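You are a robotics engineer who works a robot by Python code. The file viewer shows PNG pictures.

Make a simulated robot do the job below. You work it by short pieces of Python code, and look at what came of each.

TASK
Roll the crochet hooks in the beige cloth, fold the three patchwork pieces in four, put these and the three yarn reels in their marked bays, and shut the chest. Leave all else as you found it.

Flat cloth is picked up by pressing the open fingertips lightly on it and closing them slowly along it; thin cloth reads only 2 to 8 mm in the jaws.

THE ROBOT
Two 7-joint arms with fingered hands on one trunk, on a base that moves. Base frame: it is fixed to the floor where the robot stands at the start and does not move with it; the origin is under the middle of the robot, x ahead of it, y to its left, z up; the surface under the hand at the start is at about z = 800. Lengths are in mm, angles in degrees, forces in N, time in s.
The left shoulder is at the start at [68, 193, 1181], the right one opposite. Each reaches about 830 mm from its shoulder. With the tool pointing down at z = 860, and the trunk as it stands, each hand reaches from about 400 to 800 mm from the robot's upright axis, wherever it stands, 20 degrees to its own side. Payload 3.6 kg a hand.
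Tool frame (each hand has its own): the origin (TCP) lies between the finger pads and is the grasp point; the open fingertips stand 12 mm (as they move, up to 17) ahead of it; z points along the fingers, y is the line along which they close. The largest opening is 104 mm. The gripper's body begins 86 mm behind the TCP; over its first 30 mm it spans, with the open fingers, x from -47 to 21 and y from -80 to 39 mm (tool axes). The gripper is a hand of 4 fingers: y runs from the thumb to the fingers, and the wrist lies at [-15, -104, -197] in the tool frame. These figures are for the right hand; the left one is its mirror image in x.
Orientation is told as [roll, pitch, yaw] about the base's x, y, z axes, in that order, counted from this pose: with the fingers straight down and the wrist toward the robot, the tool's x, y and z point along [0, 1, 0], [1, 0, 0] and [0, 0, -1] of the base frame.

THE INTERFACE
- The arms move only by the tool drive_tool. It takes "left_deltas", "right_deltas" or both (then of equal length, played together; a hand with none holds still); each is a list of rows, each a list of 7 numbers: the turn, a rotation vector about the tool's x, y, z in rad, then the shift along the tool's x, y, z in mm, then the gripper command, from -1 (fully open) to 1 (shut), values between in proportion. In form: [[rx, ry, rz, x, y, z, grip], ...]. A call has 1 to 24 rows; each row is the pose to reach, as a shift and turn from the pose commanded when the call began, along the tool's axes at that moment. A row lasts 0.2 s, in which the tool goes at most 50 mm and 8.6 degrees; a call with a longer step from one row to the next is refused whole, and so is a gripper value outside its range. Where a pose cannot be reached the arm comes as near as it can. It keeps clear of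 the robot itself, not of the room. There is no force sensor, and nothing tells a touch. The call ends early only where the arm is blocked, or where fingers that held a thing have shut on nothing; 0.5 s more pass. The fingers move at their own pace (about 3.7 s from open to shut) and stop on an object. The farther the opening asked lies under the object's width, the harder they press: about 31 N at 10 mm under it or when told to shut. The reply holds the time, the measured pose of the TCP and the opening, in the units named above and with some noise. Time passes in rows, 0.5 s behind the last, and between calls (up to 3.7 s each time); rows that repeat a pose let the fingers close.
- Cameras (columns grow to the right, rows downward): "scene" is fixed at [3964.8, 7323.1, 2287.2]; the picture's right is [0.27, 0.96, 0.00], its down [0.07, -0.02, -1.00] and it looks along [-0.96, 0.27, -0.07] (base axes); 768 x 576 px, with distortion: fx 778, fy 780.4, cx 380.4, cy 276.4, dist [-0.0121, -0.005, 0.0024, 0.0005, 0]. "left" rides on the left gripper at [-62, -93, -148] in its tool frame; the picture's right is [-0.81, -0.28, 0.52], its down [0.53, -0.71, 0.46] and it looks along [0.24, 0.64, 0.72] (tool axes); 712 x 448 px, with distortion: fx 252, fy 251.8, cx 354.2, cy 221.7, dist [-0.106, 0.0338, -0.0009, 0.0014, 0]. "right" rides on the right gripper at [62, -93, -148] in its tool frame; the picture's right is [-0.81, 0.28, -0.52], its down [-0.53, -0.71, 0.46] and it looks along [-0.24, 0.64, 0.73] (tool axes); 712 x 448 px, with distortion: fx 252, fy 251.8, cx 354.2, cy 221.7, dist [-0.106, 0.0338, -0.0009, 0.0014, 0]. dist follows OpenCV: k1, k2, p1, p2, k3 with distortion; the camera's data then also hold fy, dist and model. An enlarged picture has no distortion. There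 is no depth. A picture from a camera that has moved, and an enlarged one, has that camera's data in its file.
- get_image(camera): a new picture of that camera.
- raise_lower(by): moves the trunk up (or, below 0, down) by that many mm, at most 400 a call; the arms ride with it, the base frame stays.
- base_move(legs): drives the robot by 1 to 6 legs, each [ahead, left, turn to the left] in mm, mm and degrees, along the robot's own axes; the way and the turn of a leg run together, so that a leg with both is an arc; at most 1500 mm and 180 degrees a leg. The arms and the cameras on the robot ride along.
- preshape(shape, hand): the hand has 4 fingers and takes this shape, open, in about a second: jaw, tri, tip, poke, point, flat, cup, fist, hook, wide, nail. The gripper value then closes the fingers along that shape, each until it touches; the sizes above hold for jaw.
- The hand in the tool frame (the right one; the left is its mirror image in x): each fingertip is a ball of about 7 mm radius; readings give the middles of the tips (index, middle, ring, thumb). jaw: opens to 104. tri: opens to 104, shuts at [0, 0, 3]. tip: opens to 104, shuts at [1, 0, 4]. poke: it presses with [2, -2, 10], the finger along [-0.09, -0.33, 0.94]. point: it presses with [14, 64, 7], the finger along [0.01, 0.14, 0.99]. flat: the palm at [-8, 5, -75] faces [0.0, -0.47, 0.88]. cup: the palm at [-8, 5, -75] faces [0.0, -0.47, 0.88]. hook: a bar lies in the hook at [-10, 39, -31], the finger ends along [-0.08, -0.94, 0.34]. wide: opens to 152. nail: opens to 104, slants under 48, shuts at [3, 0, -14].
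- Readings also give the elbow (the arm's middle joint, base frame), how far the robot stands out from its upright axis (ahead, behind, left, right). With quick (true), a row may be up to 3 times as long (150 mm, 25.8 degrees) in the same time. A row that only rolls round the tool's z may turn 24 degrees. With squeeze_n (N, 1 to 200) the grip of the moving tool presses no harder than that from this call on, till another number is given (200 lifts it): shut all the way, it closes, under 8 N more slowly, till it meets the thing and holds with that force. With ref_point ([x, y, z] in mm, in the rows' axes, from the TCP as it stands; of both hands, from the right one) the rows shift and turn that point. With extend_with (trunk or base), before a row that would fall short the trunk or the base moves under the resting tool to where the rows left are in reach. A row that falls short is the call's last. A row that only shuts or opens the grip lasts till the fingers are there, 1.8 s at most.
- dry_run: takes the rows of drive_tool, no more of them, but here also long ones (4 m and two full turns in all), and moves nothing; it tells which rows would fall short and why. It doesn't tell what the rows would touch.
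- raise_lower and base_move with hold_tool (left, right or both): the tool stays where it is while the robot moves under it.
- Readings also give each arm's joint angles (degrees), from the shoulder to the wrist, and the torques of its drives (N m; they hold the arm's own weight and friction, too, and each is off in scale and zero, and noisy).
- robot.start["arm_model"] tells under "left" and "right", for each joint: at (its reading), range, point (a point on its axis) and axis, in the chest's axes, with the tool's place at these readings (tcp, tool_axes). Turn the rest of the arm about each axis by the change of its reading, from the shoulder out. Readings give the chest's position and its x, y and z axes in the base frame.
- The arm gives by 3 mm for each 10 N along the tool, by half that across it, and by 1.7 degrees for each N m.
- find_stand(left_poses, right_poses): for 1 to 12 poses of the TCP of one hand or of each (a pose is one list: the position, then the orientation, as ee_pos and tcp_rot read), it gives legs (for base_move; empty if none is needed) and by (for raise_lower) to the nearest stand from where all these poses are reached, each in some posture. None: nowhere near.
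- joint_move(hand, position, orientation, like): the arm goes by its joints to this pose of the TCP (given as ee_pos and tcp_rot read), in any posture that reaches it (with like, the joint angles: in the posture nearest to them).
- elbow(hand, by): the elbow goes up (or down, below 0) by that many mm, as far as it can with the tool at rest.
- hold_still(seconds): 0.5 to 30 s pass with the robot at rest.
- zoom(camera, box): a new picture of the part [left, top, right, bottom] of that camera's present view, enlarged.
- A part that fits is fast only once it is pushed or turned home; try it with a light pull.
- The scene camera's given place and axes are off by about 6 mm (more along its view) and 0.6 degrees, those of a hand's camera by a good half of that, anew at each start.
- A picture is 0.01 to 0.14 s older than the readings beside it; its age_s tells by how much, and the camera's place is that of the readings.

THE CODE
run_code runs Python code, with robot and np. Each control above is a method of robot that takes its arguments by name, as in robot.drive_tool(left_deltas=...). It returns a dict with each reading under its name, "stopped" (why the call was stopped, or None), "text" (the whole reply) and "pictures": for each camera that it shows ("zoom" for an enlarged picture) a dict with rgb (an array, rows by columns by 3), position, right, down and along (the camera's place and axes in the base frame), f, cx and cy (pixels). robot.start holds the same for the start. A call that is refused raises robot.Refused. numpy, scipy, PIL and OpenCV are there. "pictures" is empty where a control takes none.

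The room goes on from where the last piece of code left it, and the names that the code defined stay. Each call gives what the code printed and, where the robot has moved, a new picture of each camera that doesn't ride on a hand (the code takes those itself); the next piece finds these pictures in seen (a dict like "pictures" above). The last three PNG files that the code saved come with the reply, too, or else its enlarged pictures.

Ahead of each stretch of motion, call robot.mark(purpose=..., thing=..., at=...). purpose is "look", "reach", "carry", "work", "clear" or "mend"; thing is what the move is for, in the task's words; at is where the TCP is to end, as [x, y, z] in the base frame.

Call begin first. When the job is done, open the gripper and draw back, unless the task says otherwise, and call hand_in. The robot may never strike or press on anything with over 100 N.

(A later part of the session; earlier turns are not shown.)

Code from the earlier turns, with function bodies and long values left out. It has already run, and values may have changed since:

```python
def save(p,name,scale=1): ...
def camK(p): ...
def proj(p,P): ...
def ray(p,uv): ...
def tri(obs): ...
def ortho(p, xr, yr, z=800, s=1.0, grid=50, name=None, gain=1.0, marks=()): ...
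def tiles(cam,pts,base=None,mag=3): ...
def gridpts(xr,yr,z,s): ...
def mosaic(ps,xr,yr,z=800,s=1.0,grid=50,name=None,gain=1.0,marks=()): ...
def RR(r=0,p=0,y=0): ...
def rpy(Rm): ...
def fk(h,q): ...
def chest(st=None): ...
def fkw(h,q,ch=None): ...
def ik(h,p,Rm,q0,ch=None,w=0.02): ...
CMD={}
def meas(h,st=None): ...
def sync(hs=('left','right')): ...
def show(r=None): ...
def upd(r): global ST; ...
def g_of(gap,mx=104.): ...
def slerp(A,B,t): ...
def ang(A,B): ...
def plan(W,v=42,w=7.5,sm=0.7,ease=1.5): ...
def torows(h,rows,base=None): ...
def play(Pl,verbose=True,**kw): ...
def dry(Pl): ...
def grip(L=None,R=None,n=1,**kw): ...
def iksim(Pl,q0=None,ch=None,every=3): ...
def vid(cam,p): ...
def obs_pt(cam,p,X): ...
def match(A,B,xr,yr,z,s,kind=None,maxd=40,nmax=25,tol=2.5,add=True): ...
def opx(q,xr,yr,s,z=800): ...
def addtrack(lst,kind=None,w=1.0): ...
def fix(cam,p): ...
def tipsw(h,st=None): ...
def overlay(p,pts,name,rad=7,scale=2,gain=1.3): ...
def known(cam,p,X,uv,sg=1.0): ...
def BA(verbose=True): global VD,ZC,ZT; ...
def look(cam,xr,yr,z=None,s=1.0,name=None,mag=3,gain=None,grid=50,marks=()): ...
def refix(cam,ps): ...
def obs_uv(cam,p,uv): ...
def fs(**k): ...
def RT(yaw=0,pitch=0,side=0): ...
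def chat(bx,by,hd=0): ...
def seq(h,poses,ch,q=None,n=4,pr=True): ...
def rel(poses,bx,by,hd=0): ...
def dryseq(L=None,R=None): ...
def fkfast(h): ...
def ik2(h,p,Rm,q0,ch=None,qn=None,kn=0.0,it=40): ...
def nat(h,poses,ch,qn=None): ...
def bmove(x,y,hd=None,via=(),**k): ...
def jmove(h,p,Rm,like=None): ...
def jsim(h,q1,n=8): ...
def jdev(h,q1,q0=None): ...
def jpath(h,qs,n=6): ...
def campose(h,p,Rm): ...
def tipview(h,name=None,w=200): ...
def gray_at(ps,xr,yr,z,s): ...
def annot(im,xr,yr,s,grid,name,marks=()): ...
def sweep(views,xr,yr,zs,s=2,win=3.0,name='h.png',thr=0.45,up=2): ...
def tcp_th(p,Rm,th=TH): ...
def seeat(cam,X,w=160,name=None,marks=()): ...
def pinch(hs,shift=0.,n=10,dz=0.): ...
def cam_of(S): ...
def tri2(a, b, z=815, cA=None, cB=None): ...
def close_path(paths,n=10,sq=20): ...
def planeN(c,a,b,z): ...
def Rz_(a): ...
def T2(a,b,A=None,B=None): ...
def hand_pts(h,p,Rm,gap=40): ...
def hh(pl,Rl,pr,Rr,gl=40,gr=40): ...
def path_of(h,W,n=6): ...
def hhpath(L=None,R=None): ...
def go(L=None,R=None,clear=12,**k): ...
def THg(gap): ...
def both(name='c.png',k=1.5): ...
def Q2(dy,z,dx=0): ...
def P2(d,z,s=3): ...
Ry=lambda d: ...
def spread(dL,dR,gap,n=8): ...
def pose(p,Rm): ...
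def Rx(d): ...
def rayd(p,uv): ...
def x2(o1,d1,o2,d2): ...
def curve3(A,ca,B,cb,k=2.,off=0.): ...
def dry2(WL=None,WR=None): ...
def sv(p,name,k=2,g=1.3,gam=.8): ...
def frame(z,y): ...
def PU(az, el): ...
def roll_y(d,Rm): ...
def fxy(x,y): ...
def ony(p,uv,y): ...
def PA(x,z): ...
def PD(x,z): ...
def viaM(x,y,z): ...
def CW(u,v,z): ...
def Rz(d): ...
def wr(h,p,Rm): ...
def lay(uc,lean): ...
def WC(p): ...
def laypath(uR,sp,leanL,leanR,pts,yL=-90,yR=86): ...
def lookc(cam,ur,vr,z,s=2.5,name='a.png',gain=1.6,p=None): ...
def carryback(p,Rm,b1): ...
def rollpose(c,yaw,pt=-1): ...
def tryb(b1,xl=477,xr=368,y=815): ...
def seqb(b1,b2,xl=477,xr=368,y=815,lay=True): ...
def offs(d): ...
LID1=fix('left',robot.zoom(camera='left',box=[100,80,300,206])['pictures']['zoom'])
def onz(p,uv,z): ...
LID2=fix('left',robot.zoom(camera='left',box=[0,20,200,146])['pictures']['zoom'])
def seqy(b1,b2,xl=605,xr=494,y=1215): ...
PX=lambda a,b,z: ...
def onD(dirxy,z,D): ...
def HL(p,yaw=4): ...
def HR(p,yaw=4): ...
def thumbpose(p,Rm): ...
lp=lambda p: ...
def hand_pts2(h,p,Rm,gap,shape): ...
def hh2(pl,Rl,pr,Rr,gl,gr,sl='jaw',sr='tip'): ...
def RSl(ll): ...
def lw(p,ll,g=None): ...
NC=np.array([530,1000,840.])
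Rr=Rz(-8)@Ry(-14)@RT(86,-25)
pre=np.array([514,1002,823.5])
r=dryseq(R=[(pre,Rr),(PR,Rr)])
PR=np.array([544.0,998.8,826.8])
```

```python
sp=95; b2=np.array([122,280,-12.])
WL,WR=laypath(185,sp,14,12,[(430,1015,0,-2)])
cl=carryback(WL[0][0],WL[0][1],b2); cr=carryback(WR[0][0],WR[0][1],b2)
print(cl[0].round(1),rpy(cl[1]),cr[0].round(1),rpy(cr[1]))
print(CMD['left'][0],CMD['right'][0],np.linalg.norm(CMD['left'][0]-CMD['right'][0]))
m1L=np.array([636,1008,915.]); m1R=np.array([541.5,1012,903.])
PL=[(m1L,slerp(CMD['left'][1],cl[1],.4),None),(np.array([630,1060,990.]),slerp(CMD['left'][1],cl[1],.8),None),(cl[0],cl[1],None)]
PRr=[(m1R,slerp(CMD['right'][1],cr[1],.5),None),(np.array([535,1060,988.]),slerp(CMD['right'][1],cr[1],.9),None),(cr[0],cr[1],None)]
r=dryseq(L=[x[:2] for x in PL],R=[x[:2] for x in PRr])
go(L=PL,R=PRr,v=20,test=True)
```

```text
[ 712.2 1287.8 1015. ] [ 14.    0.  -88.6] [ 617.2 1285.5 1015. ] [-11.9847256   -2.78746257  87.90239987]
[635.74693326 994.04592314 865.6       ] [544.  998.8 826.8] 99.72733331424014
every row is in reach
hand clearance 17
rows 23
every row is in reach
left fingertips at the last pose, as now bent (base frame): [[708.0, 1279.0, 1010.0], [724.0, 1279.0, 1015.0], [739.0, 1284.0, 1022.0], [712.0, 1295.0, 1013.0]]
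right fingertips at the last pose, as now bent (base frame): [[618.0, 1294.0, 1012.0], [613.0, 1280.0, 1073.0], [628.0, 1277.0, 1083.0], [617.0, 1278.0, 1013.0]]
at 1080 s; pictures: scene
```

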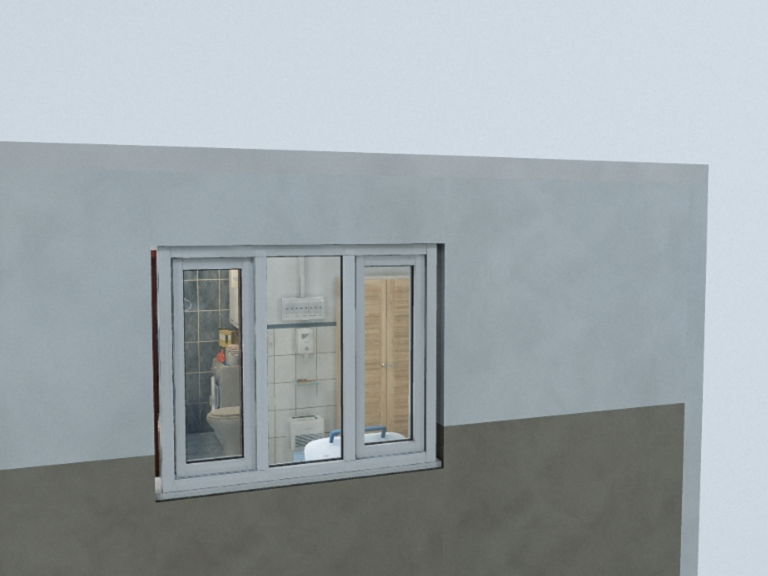

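```python
pts=[(430,1015,0,-2),(380,985,6,-8),(305,950,10,-14),(243,903,10,-14),(175,858,8,-10)]
WL,WR=laypath(185,sp,16,14,pts)
for b in ([122,280,-12.],[122,340,-12.],[120,400,-12.],[120,400,-18.],[122,350,-10.]):
    b=np.array(b)
    L_=[carryback(p,Rm,b) for p,Rm,_ in WL]; R_=[carryback(p,Rm,b) for p,Rm,_ in WR]
    print(b,L_[0][0].round(0),L_[-1][0].round(0))
    r=dryseq(L=L_,R=R_)
```

```text
[122. 280. -12.] [ 712. 1288. 1015.] [ 718. 1033.  858.]
every row is in reach
[122. 340. -12.] [ 724. 1229. 1015.] [730. 974. 858.]
every row is in reach
[120. 400. -12.] [ 738. 1171. 1015.] [744. 916. 858.]
left hand would fall short: row 5 (row 5: the arm is stretched; short by 71.0 mm and 2.0 degrees; the last pose is in reach with the trunk moved by -100.0 mm; with extend_with the robot looks for a place from which the rows are in reach)
[120. 400. -18.] [ 718. 1241. 1015.] [751. 988. 858.]
left hand would fall short: row 5 (row 5: the arm is stretched; short by 14.0 mm and 0.0 degrees; the last pose is in reach with the trunk moved by -50.0 mm; with extend_with the robot looks for a place from which the rows are in reach)
[122. 350. -10.] [ 732. 1196. 1015.] [730. 941. 858.]
left hand would fall short: row 5 (row 5: the arm is stretched; short by 19.0 mm and 0.0 degrees; the last pose is in reach with the trunk moved by -50.0 mm; with extend_with the robot looks for a place from which the rows are in reach)
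at 1080 s; pictures: scene
```

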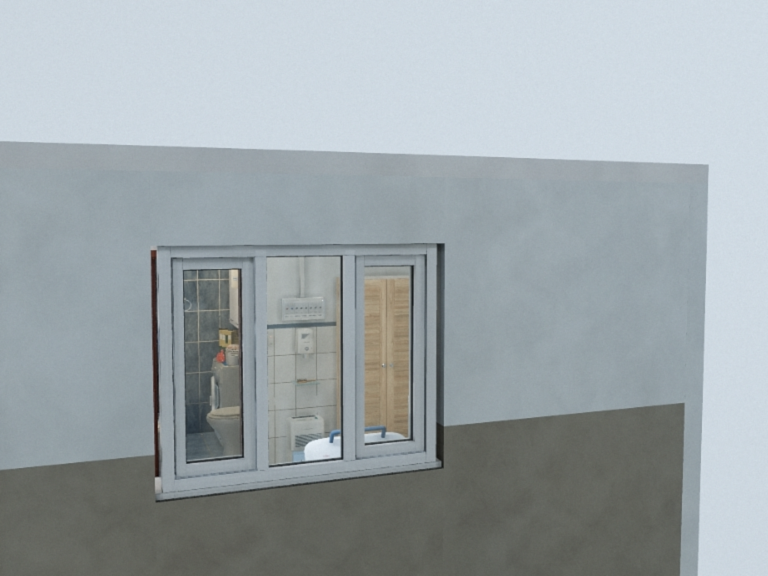

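```python
b2=np.array([122,310,-12.])
WL,WR=laypath(185,sp,14,12,[(410,1015,0,-2)])
cl=carryback(WL[0][0],WL[0][1],b2); cr=carryback(WR[0][0],WR[0][1],b2)
print(cl[0].round(1),cr[0].round(1))
m1L=np.array([638,1012,915.]); m1R=np.array([543.5,1015,905.])
PL=[(m1L,slerp(CMD['left'][1],cl[1],.4),None),(np.array([660,1075,995.]),slerp(CMD['left'][1],cl[1],.8),None),(cl[0],cl[1],None)]
PRr=[(m1R,slerp(CMD['right'][1],cr[1],.5),None),(np.array([565,1074,994.]),slerp(CMD['right'][1],cr[1],.9),None),(cr[0],cr[1],None)]
r=dryseq(L=[x[:2] for x in PL],R=[x[:2] for x in PRr])
if 'every row is in reach' in r['text']:
    robot.mark(purpose='carry',thing='yellow patchwork piece',at=[float(x) for x in cr[0]])
    go(L=PL,R=PRr,v=22)
    show(); both('now.png',1.4)
```

```text
[ 718.5 1238.4 1015. ] [ 623.6 1236.1 1015. ]
every row is in reach
hand clearance 17
NOTE ["left joints allow a turn about the tool's z of: [10.0, -80.0]", "right joints allow a turn about the tool's z of: [100.0, -20.0]"]
left rows 19 at [ 718.7 1238.6 1015. ] [14.0, 0.0, -88.7] err [0.2 0.2 0. ] 0.1 gap 5.7 q [108, 32, -59, 45, 100, -83, -83]
right rows 19 at [ 623.6 1236.3 1015.1] [-11.9, -2.6, 88.0] err [0.  0.2 0.1] 0.2 gap 10.0 q [116, -6, -84, 54, 96, -55, -34]
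t 1084.0 stopped None base [52.7, 1022.0, -0.7] chest [102.2, 1020.4, 1195.1] bow 26.6
  left [718.7, 1238.6, 1015.0] [14.0, 0.0, -88.7] gap 5.7 jaw q [107.9, 32.5, -59.2, 45.0, 100.3, -83.4, -83.2] elb [399.0, 1357.0, 1159.0]
  right [623.6, 1236.3, 1015.1] [-11.9, -2.6, 88.0] gap 10.0 tip q [115.9, -6.5, -83.9, 54.4, 96.5, -54.7, -34.5] elb [425.0, 889.0, 1185.0]
at 1085 s; pictures: scene, now.png
```

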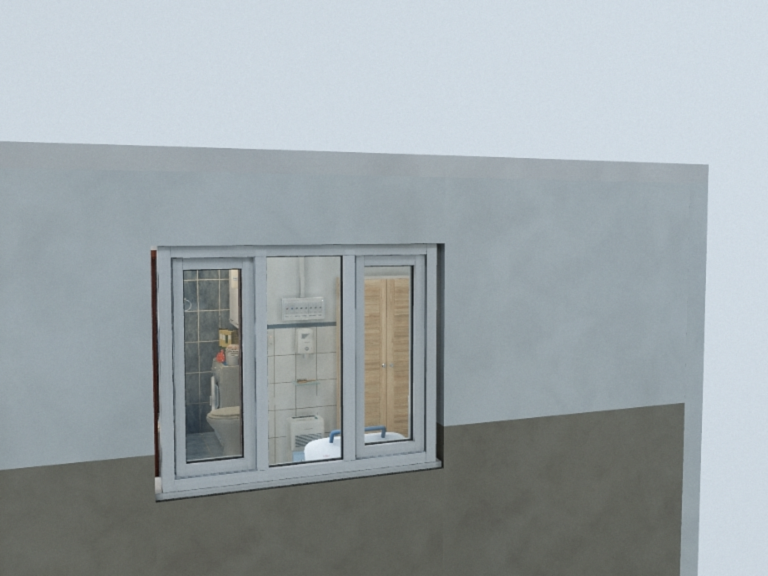

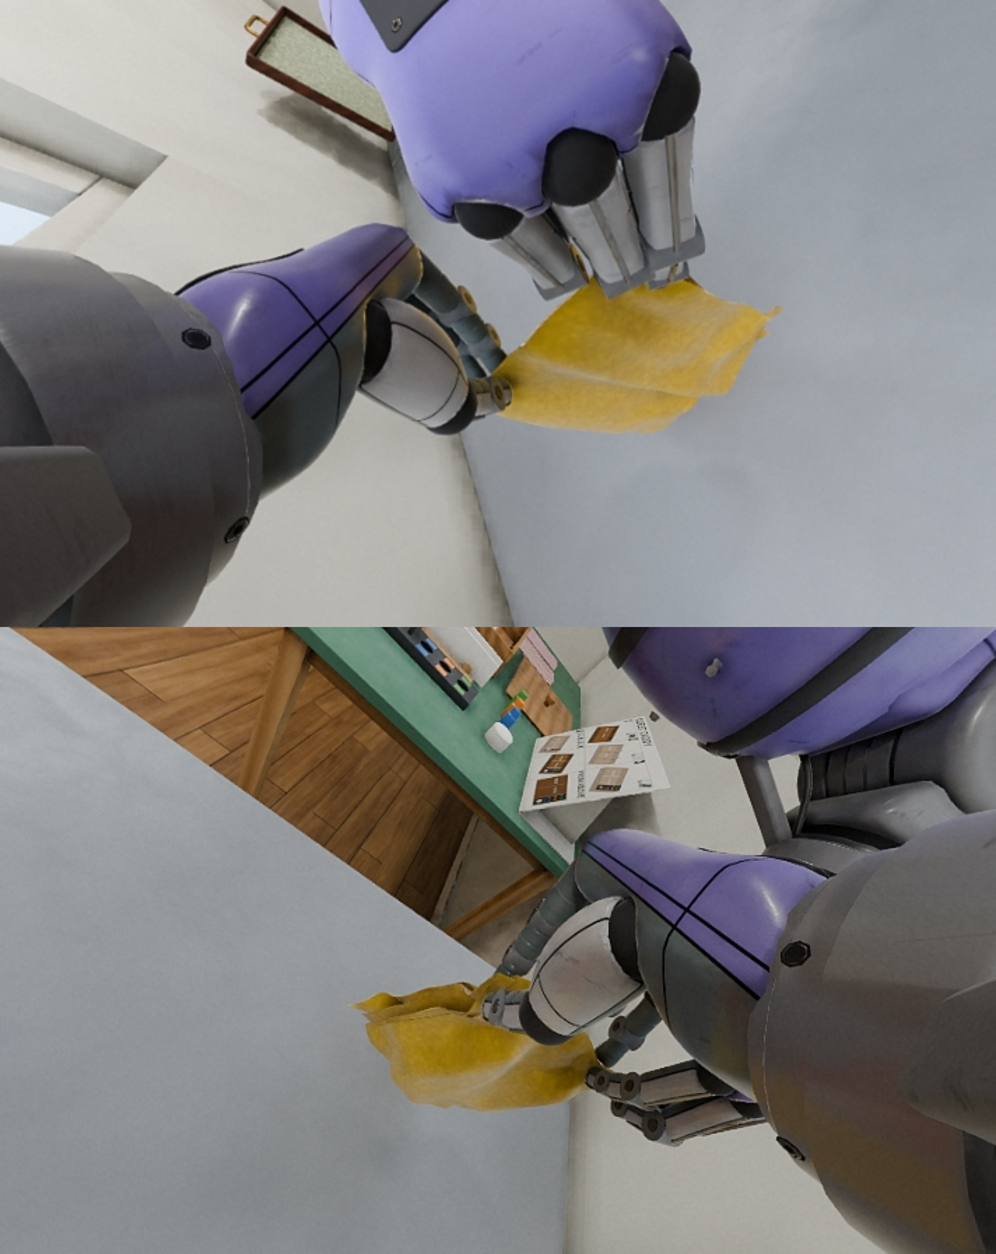

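```python
C=np.array([680,1237,930.])
zl=seeat('left',C,w=280,name='a.png'); zr=seeat('right',C,w=260,name='b.png')
```

```text
at 1085 s; pictures: a.png, b.png
```

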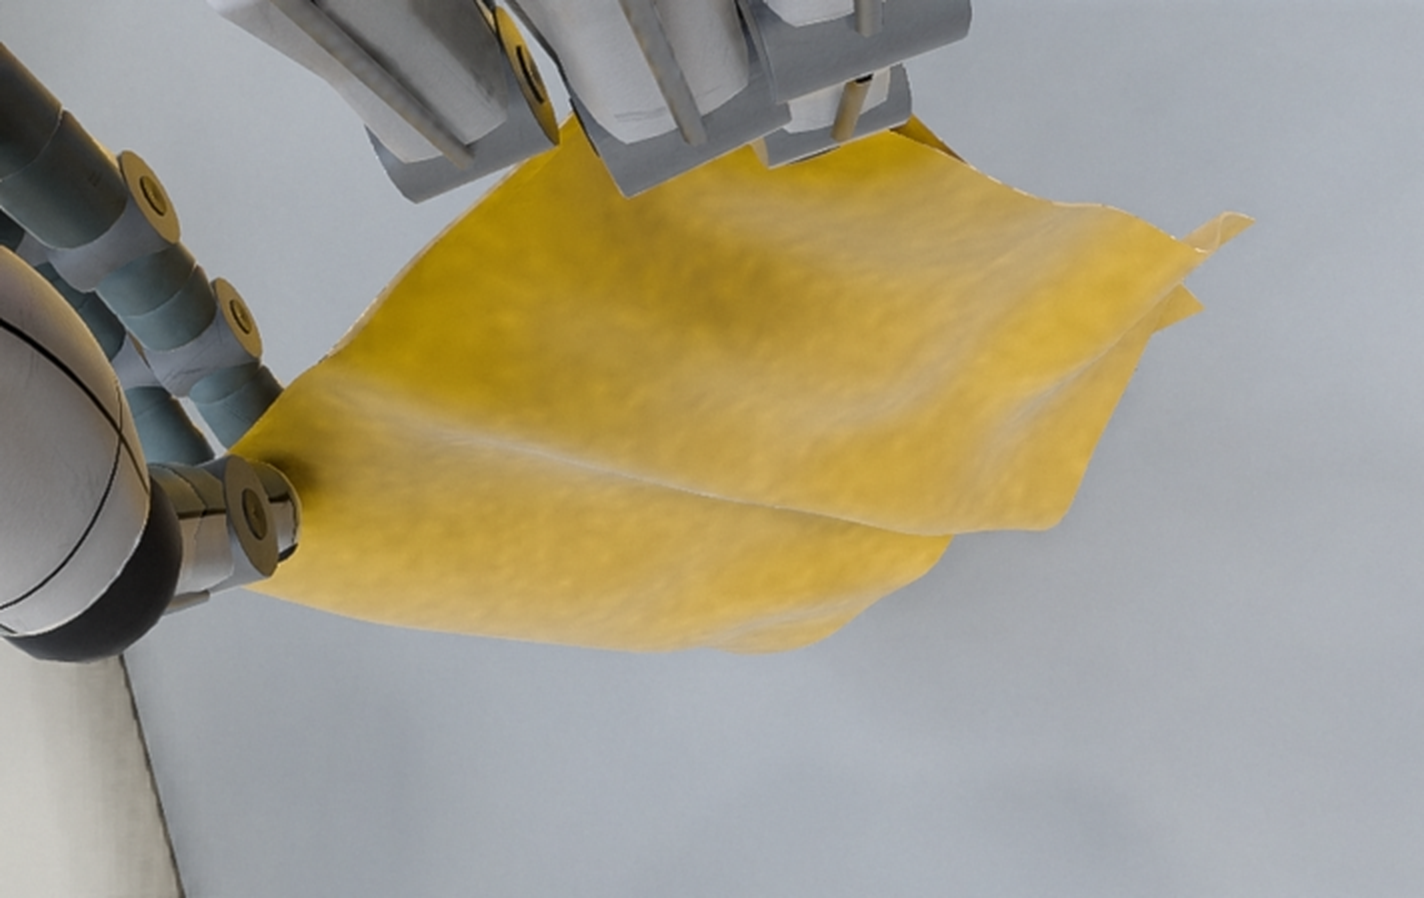

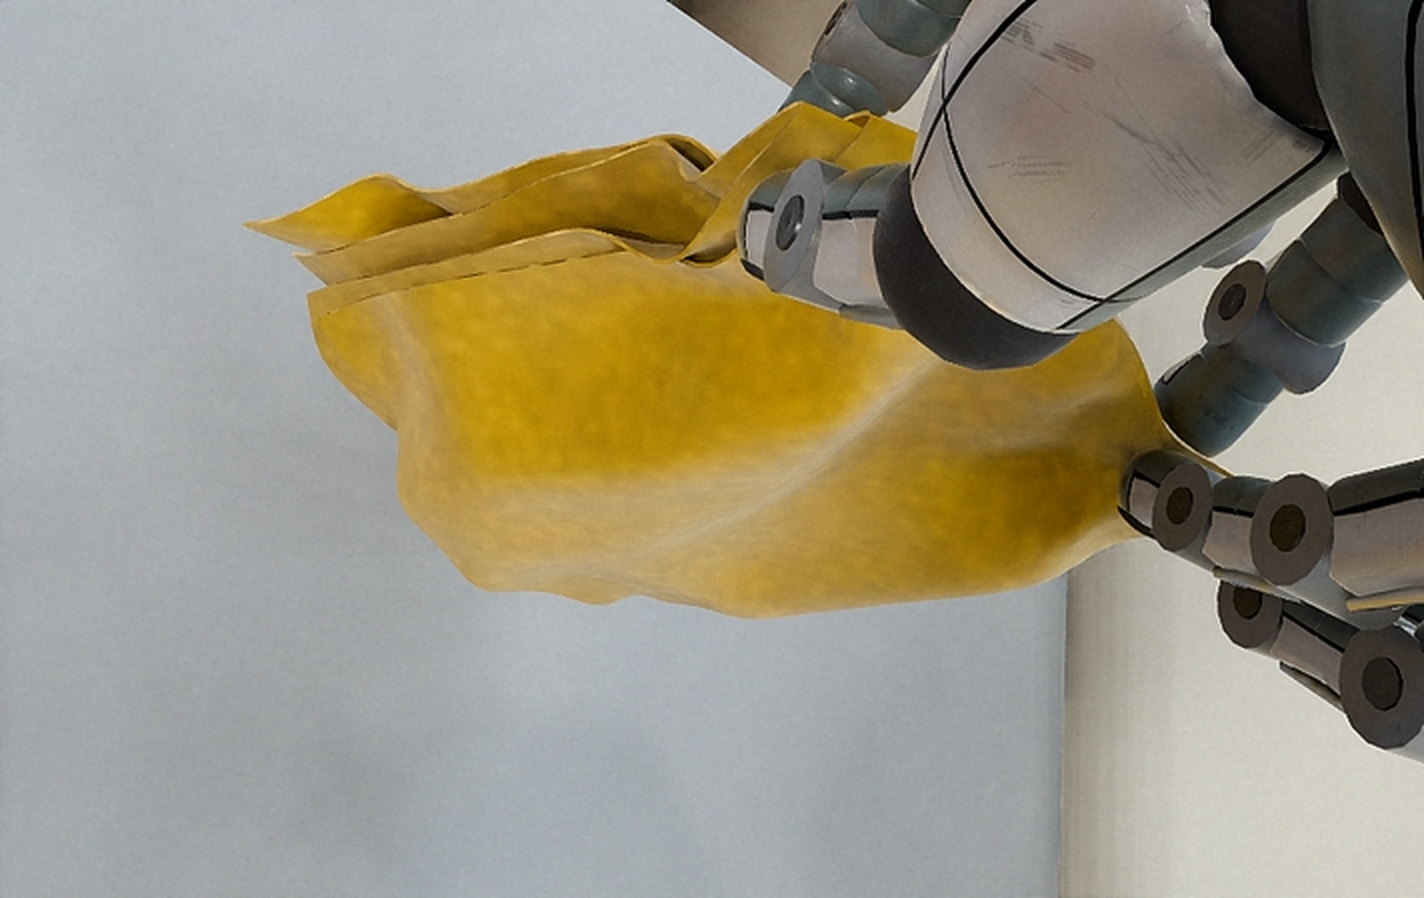

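```python
for a in ((1254,220),(1203,309),(1207,250)):
    for b in ((245,224),(293,255),(308,293)):
        print(a,b,tri([(zl,np.array(a)/2),(zr,np.array(b)/2)]))
def ony(p,uv,y):
    o,d=rayd(p,np.array(uv)/2); return (o+d*(y-o[1])/d[1]).round(0)
print([ony(zl,u,1237) for u in ((245,588),(640,652),(800,648),(950,540),(1055,527))])
print([ony(zr,u,1237) for u in ((1140,540),(760,617),(600,603),(480,588),(400,490))])
```

```text
(1254, 220) (245, 224) (array([ 585.2, 1241.8,  887.1]), [1.0, 1.0])
(1254, 220) (293, 255) (array([ 590.5, 1241.2,  892.6]), [6.2, 6.2])
(1254, 220) (308, 293) (array([ 593.6, 1238.6,  891.5]), [10.1, 10.1])
(1203, 309) (245, 224) (array([ 594.4, 1247.3,  869.8]), [4.6, 4.6])
(1203, 309) (293, 255) (array([ 599.9, 1246.6,  874.7]), [1.0, 1.0])
(1203, 309) (308, 293) (array([ 603.4, 1243.9,  872.4]), [5.2, 5.2])
(1207, 250) (245, 224) (array([ 589.7, 1242.2,  882.9]), [2.8, 2.8])
(1207, 250) (293, 255) (array([ 595. , 1241.6,  887.7]), [2.5, 2.5])
(1207, 250) (308, 293) (array([ 598.3, 1239. ,  886. ]), [6.5, 6.5])
[array([ 752., 1237.,  978.]), array([ 749., 1237.,  828.]), array([ 732., 1237.,  755.]), array([ 674., 1237.,  781.]), array([ 655., 1237.,  742.])]
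[array([ 750., 1237.,  982.]), array([ 771., 1237.,  845.]), array([ 753., 1237.,  794.]), array([ 734., 1237.,  754.]), array([ 676., 1237.,  802.])]
at 1085 s; pictures: none, as the robot has not moved
```

```python
pts=[(380,985,6,-8),(305,950,10,-14),(243,905,10,-14),(175,860,8,-10)]
WL,WR=laypath(194,sp,17,15,pts)
L_=[carryback(p,Rm,b2) for p,Rm,_ in WL]; R_=[carryback(p,Rm,b2) for p,Rm,_ in WR]
r=dryseq(L=L_,R=R_)
if 'every row is in reach' not in r['text']:
    b2=np.array([124,295,-12.])
    L_=[carryback(p,Rm,b2) for p,Rm,_ in WL]; R_=[carryback(p,Rm,b2) for p,Rm,_ in WR]
    r=dryseq(L=L_,R=R_)
if 'every row is in reach' in r['text']:
    robot.mark(purpose='carry',thing='yellow patchwork piece',at=[float(x) for x in CW(185,410,1015)])
    bmove(*b2)
    print(WC(CMD['left'][0]),WC(CMD['right'][0]))
    both('now.png',1.4)
```

```text
every row is in reach
t 1092.0 stopped None base [133.3, 303.9, -11.6] chest [179.9, 294.3, 1195.1] bow 26.6
  left [826.5, 390.2, 1014.7] [14.0, 0.1, -99.8] gap 5.7 jaw q [107.8, 32.6, -59.2, 45.3, 100.2, -83.4, -83.0] elb [535.0, 568.1, 1159.0]
  right [733.0, 405.8, 1014.5] [-11.9, -2.7, 76.9] gap 10.0 tip q [115.8, -6.4, -83.9, 54.6, 96.3, -54.6, -34.4] elb [472.0, 103.0, 1185.0]
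[ 289.30907813  410.04651847 1014.7       ] [ 194.51926217  409.33885309 1014.5       ]
at 1093 s; pictures: scene, now.png
```

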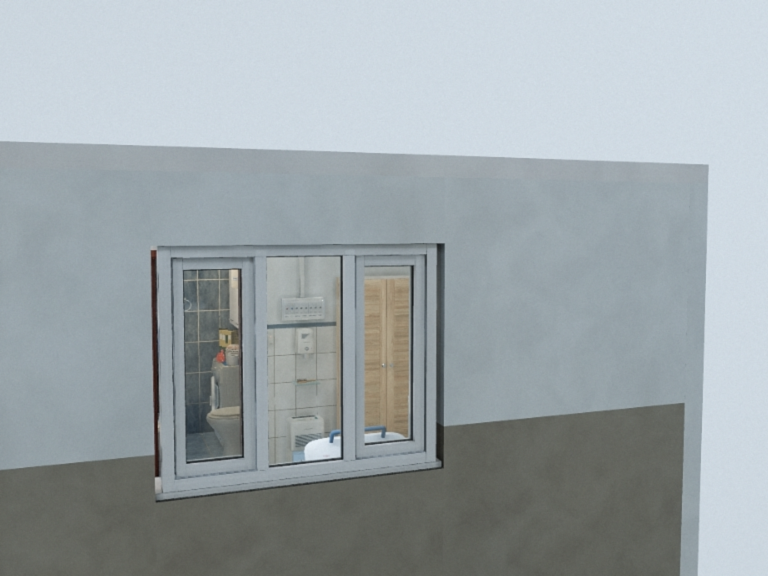

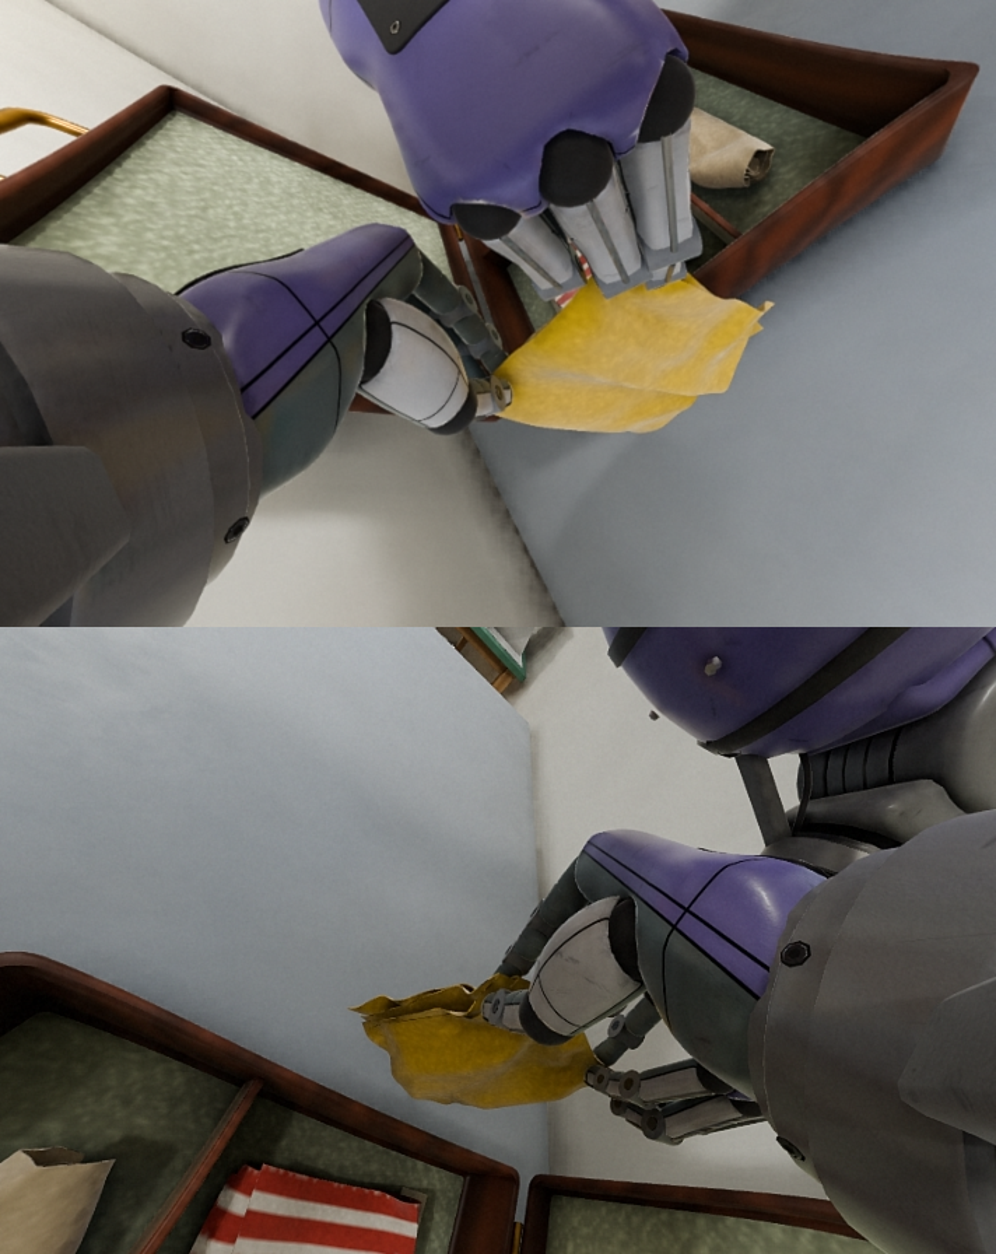

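```python
lookc('right',(-30,420),(230,440),873,s=2.2,name='a.png')
lookc('left',(-30,420),(100,440),873,s=2.2,name='b.png',gain=1.3)
LID3=seeat('left',CW(440,182,1240),w=300,name='c.png')
WL,WR=laypath(194,sp,17,15,pts)
r=dryseq(L=[x[:2] for x in WL],R=[x[:2] for x in WR]); print([round(hh2(a[0],a[1],b[0],b[1],1,1),1) for a,b in zip(WL,WR)])
```

```text
every row is in reach
[16.2, 16.8, 16.8, 16.5]
at 1098 s; pictures: scene, a.png, b.png, c.png
```

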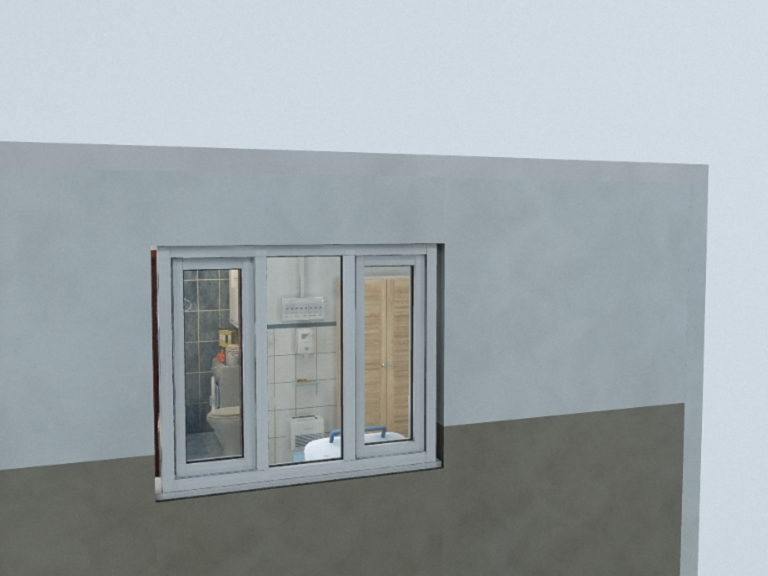

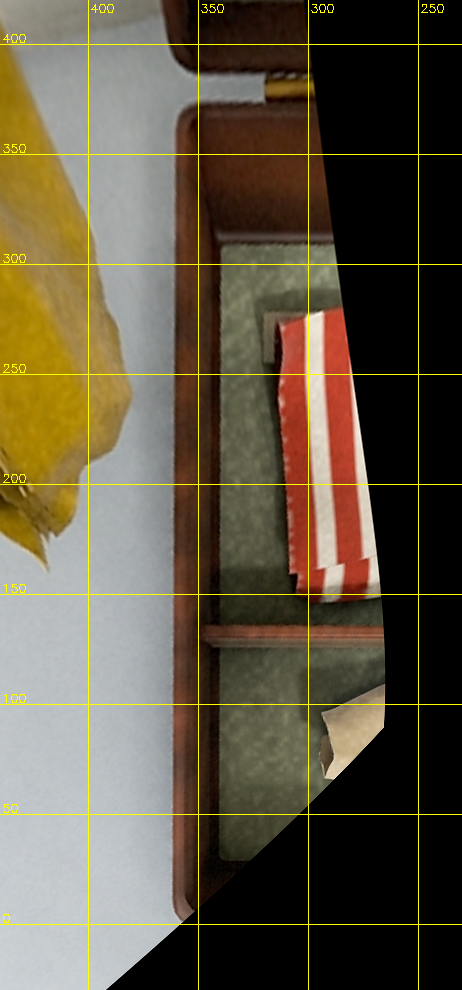

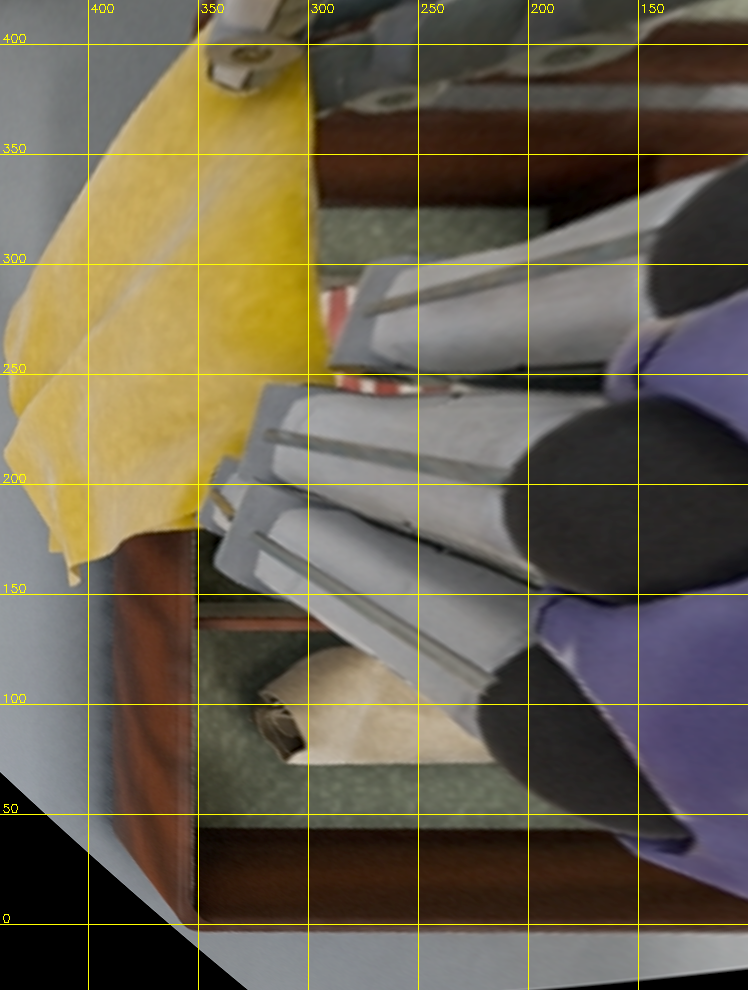

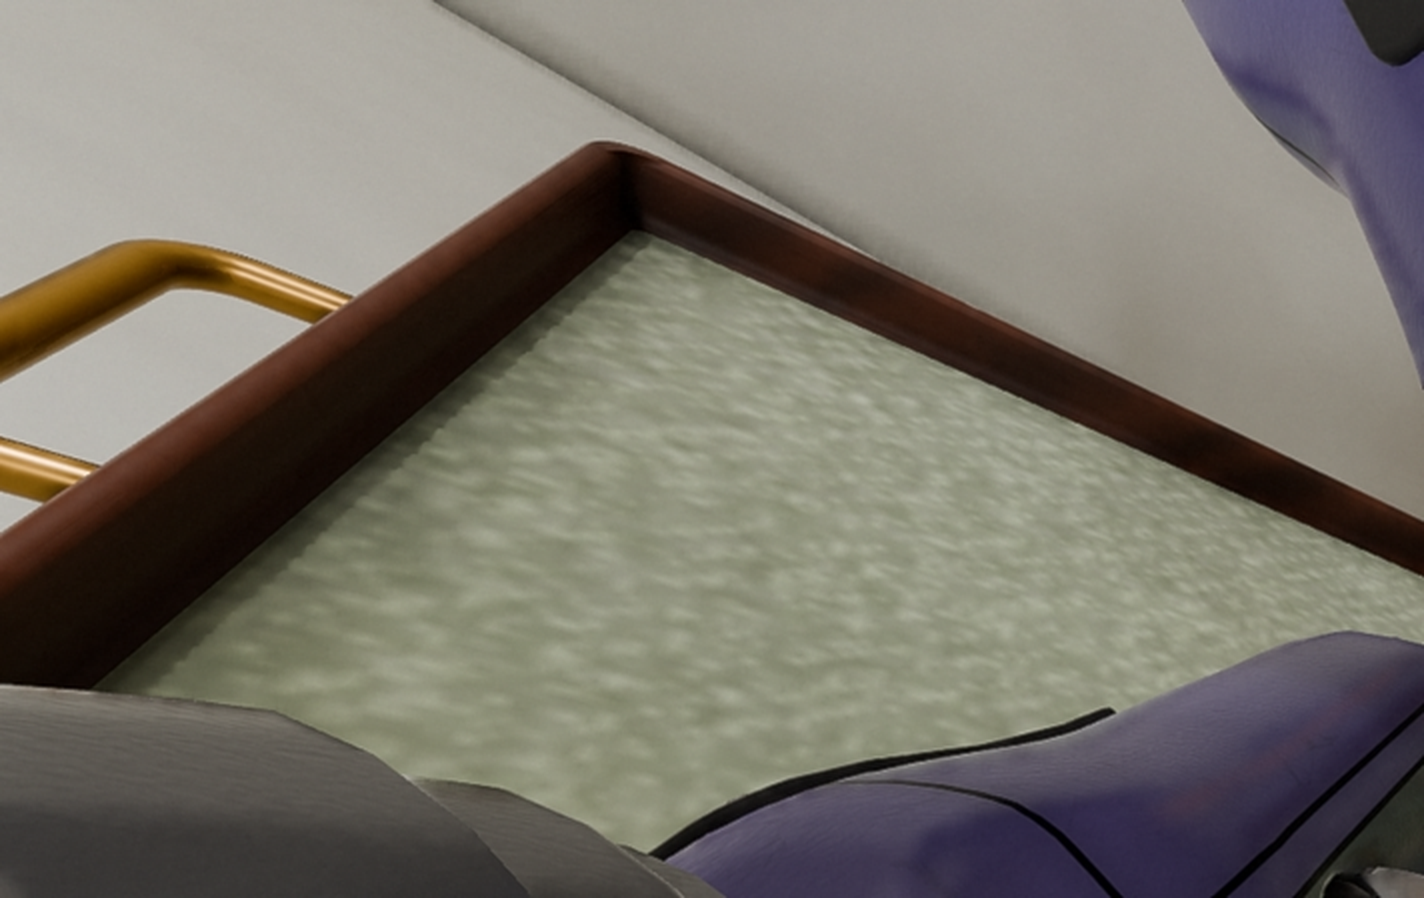

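```python
robot.mark(purpose='carry',thing='yellow patchwork piece',at=[float(x) for x in WR[-1][0]])
go(L=WL,R=WR,v=20)
show(); print(WC(CMD['left'][0]),WC(CMD['right'][0]))
both('now.png',1.4)
zl=seeat('left',CW(250,260,845),w=420,name='a.png'); zr=seeat('right',CW(230,240,845),w=320,name='b.png')
```

```text
hand clearance 16
NOTE ["left joints allow a turn about the tool's z of: [10.0, -80.0]", "right joints allow a turn about the tool's z of: [20.0, -90.0]"]
left rows 16 at [785.8 158.7 860.6] [17.2, 7.8, -97.4] err [ 0.  -0.   0.6] 0.2 gap 5.7 q [98, 6, -70, 42, 81, -58, -65]
right rows 16 at [691.6 175.1 860.7] [-15.4, -10.7, 78.8] err [-0.6  0.1  0.7] 0.2 gap 10.0 q [91, 33, -78, 80, 102, -43, -64]
t 1101.2 stopped None base [133.3, 303.8, -11.6] chest [179.6, 294.1, 1194.7] bow 26.7
  left [785.8, 158.7, 860.6] [17.2, 7.8, -97.4] gap 5.7 jaw q [97.5, 6.1, -70.1, 42.0, 81.3, -58.2, -64.6] elb [530.0, 425.0, 1092.0]
  right [691.6, 175.1, 860.7] [-15.4, -10.7, 78.8] gap 10.0 tip q [91.3, 33.1, -78.2, 80.1, 102.1, -42.6, -64.3] elb [377.0, -92.0, 1072.0]
[289. 175. 860.] [194. 175. 860.]
at 1103 s; pictures: scene, now.png, a.png, b.png
```

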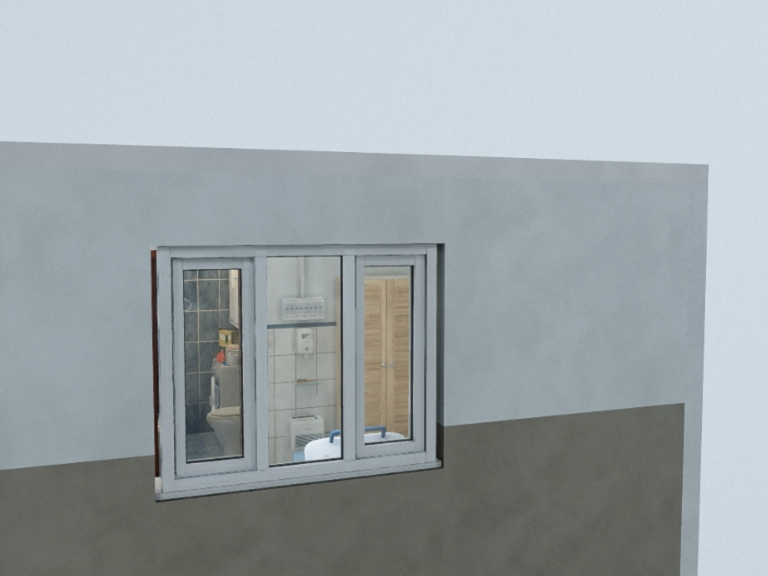

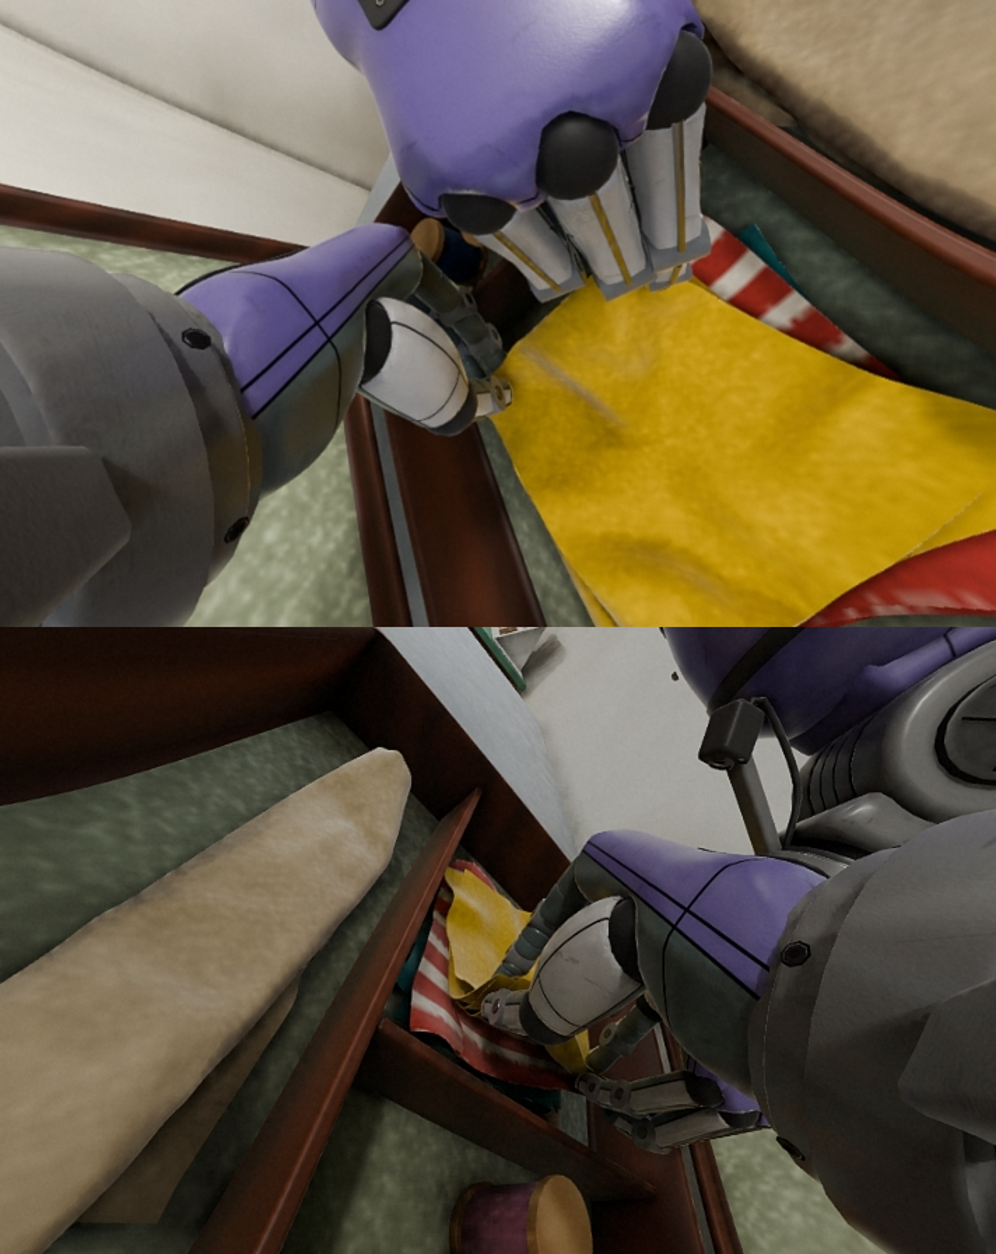

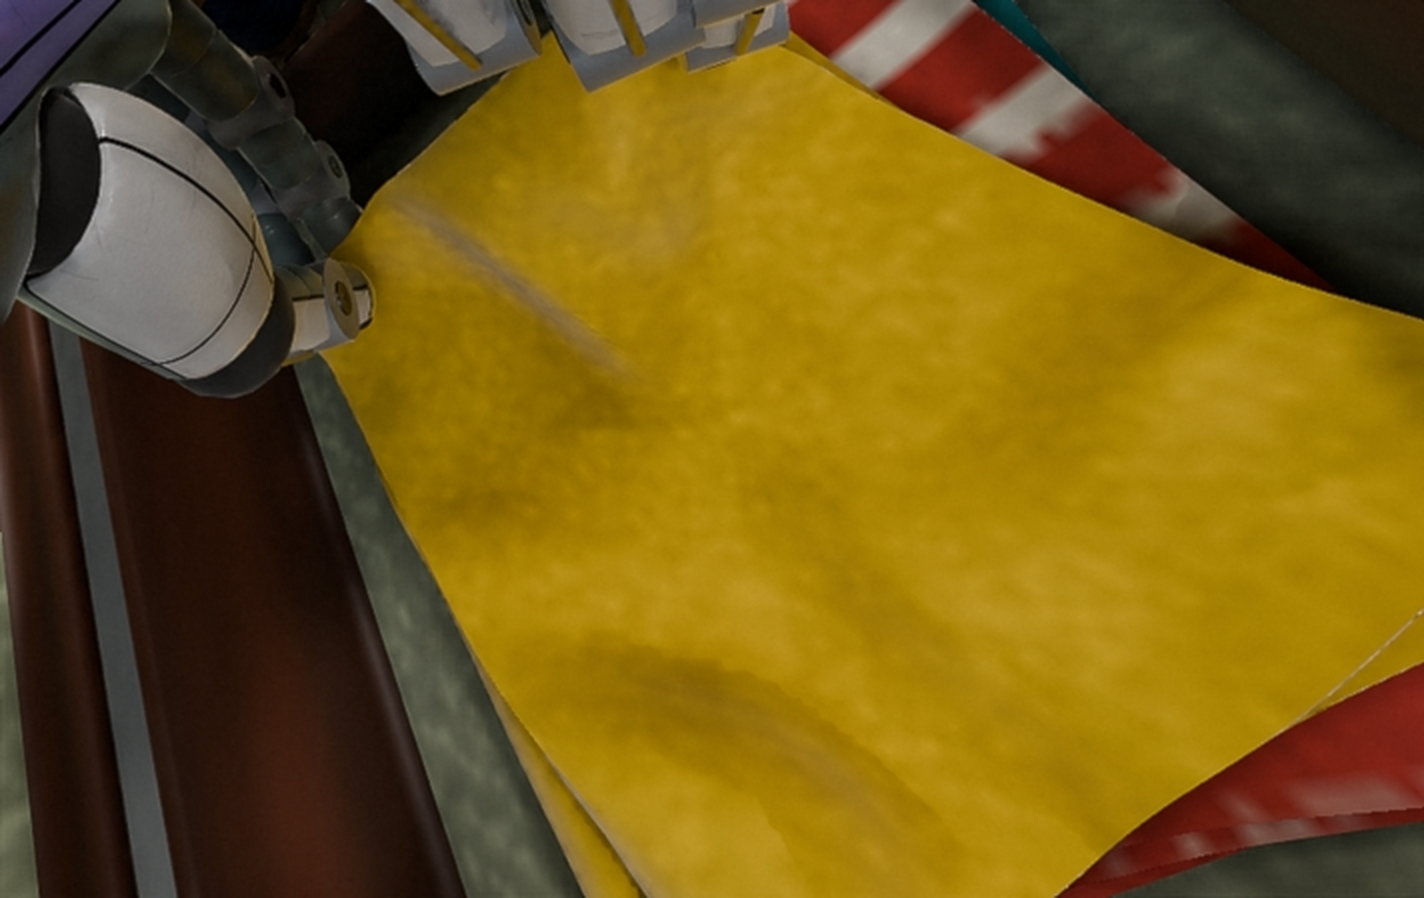

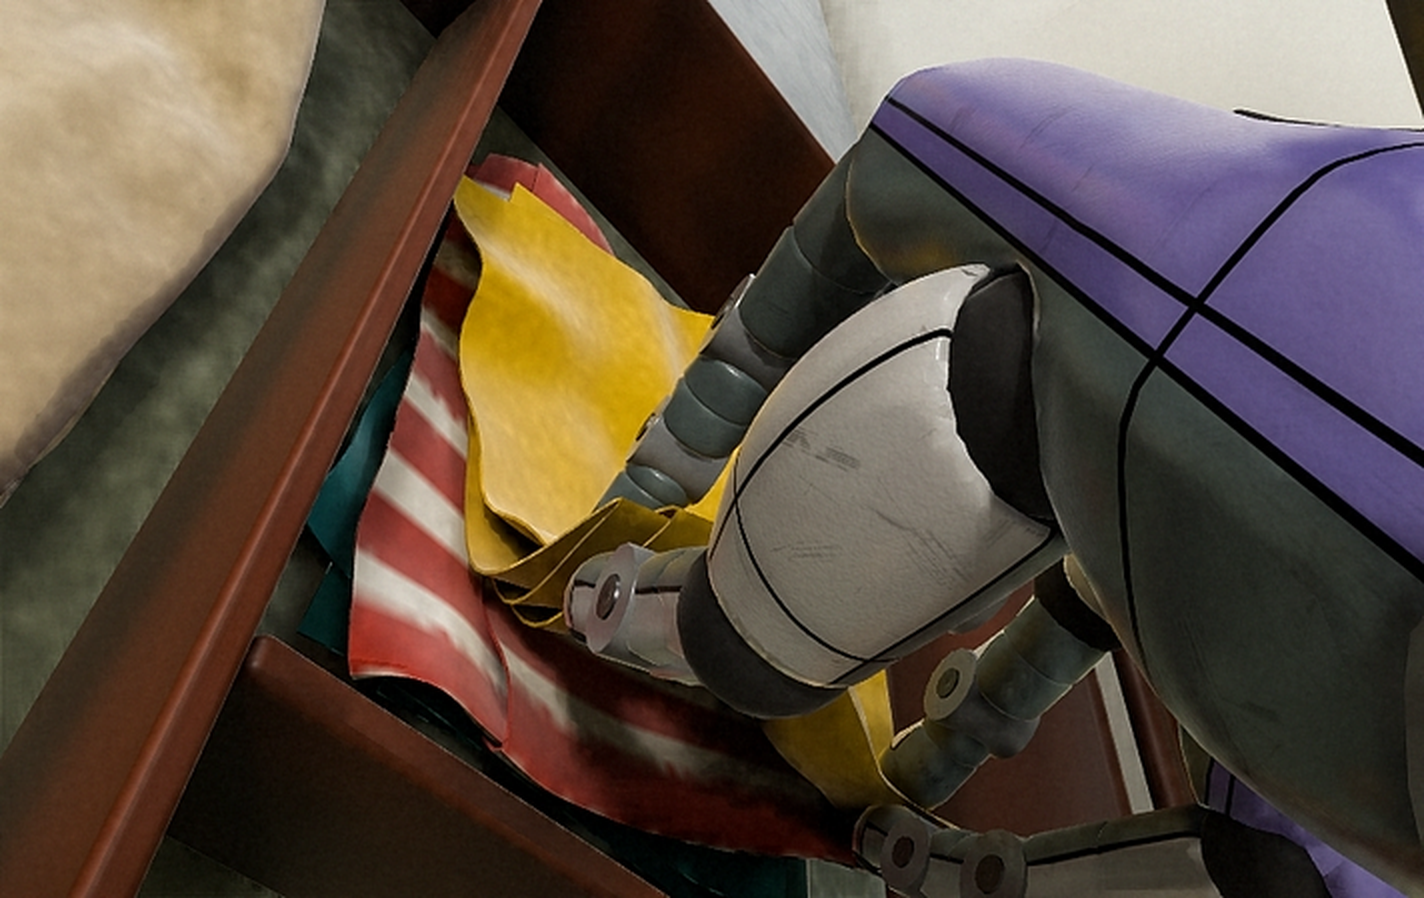

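```python
lookc('left',(110,380),(110,380),838,s=3,name='a.png',gain=1.3)
print([WC(t).round(0) for t in tipsw('left')],[WC(t).round(0) for t in tipsw('right')])
for a in ((352,675),(500,750),(500,600),(530,626),(460,180),(517,184)):
    print(a,[WC(onz(zr,np.array(a)/2,z_)).round(0) for z_ in (830,840)])
```

```text
[array([285., 168., 854.]), array([300., 166., 860.]), array([316., 171., 868.]), array([290., 182., 860.])] [array([193., 183., 859.]), array([185., 162., 918.]), array([200., 157., 929.]), array([194., 166., 859.])]
(352, 675) [array([168., 144., 830.]), array([162., 138., 840.])]
(500, 750) [array([200., 148., 830.]), array([192., 141., 840.])]
(500, 600) [array([192., 175., 830.]), array([185., 166., 840.])]
(530, 626) [array([201., 174., 830.]), array([192., 165., 840.])]
(460, 180) [array([151., 272., 830.]), array([146., 256., 840.])]
(517, 184) [array([165., 291., 830.]), array([160., 273., 840.])]
at 1103 s; pictures: a.png
```

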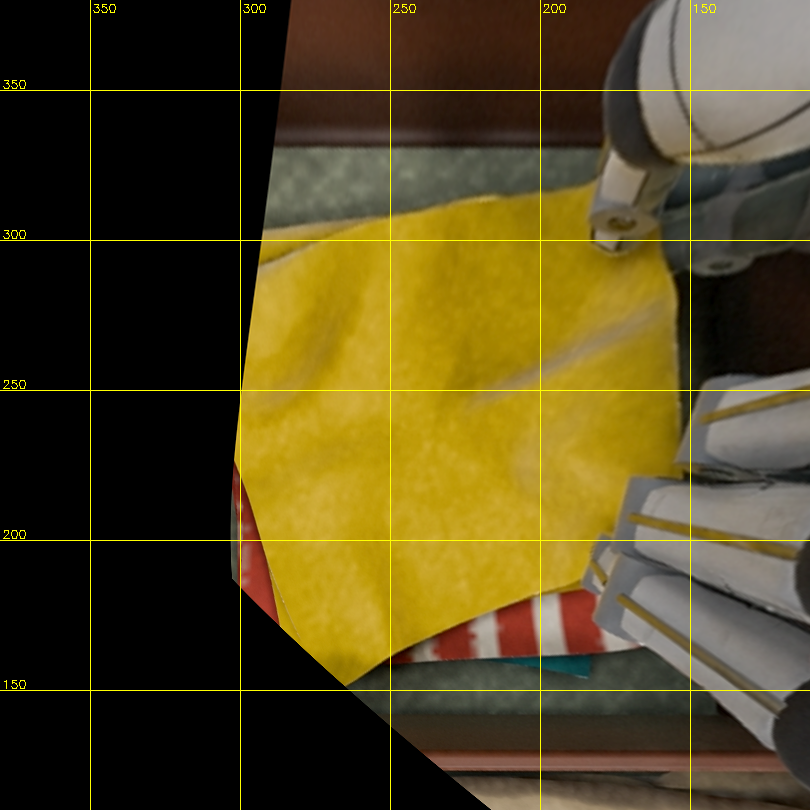

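```python
def T(obs):
    X,res=tri([(p,np.array(u)/2) for p,u in obs]); return WC(X).round(1),res
for P_ in (LID1,LID2,LID3): print(WC(P_['position']).round(0))
print('top corner R',T([(LID1,(500,163)),(LID2,(815,200)),(LID3,(598,143))]))
print('lining corner R',T([(LID1,(515,214)),(LID2,(866,328)),(LID3,(637,230))]))
print('bar corner R',T([(LID1,(297,283)),(LID2,(200,335)),(LID3,(160,262))]))
print('leg R',T([(LID1,(375,308)),(LID2,(440,410)),(LID3,(335,310))]))
print('leg L',T([(LID1,(287,416)),(LID2,(85,615)),(LID3,(75,480))]))
overlay(LID1,(),'a.png',gain=1.2); overlay(LID2,(),'b.png',gain=1.2)
```

```text
[-239.  914. 1123.]
[ 198.  529. 1139.]
[ 189.  504. 1144.]
top corner R (array([ 419.8,    8.5, 1245.1]), [2.4, 1.1, 1.3])
lining corner R (array([ 436.5,   17.3, 1230.9]), [1.5, 0.9, 0.6])
bar corner R (array([ 434.5,  145.1, 1275.9]), [1.5, 0.9, 0.6])
leg R (array([ 425.6,  147.7, 1249.6]), [2.7, 1.8, 0.9])
leg L (array([ 421.3,  239.6, 1248.5]), [1.3, 1.2, 0.3])
at 1103 s; pictures: a.png, b.png
```

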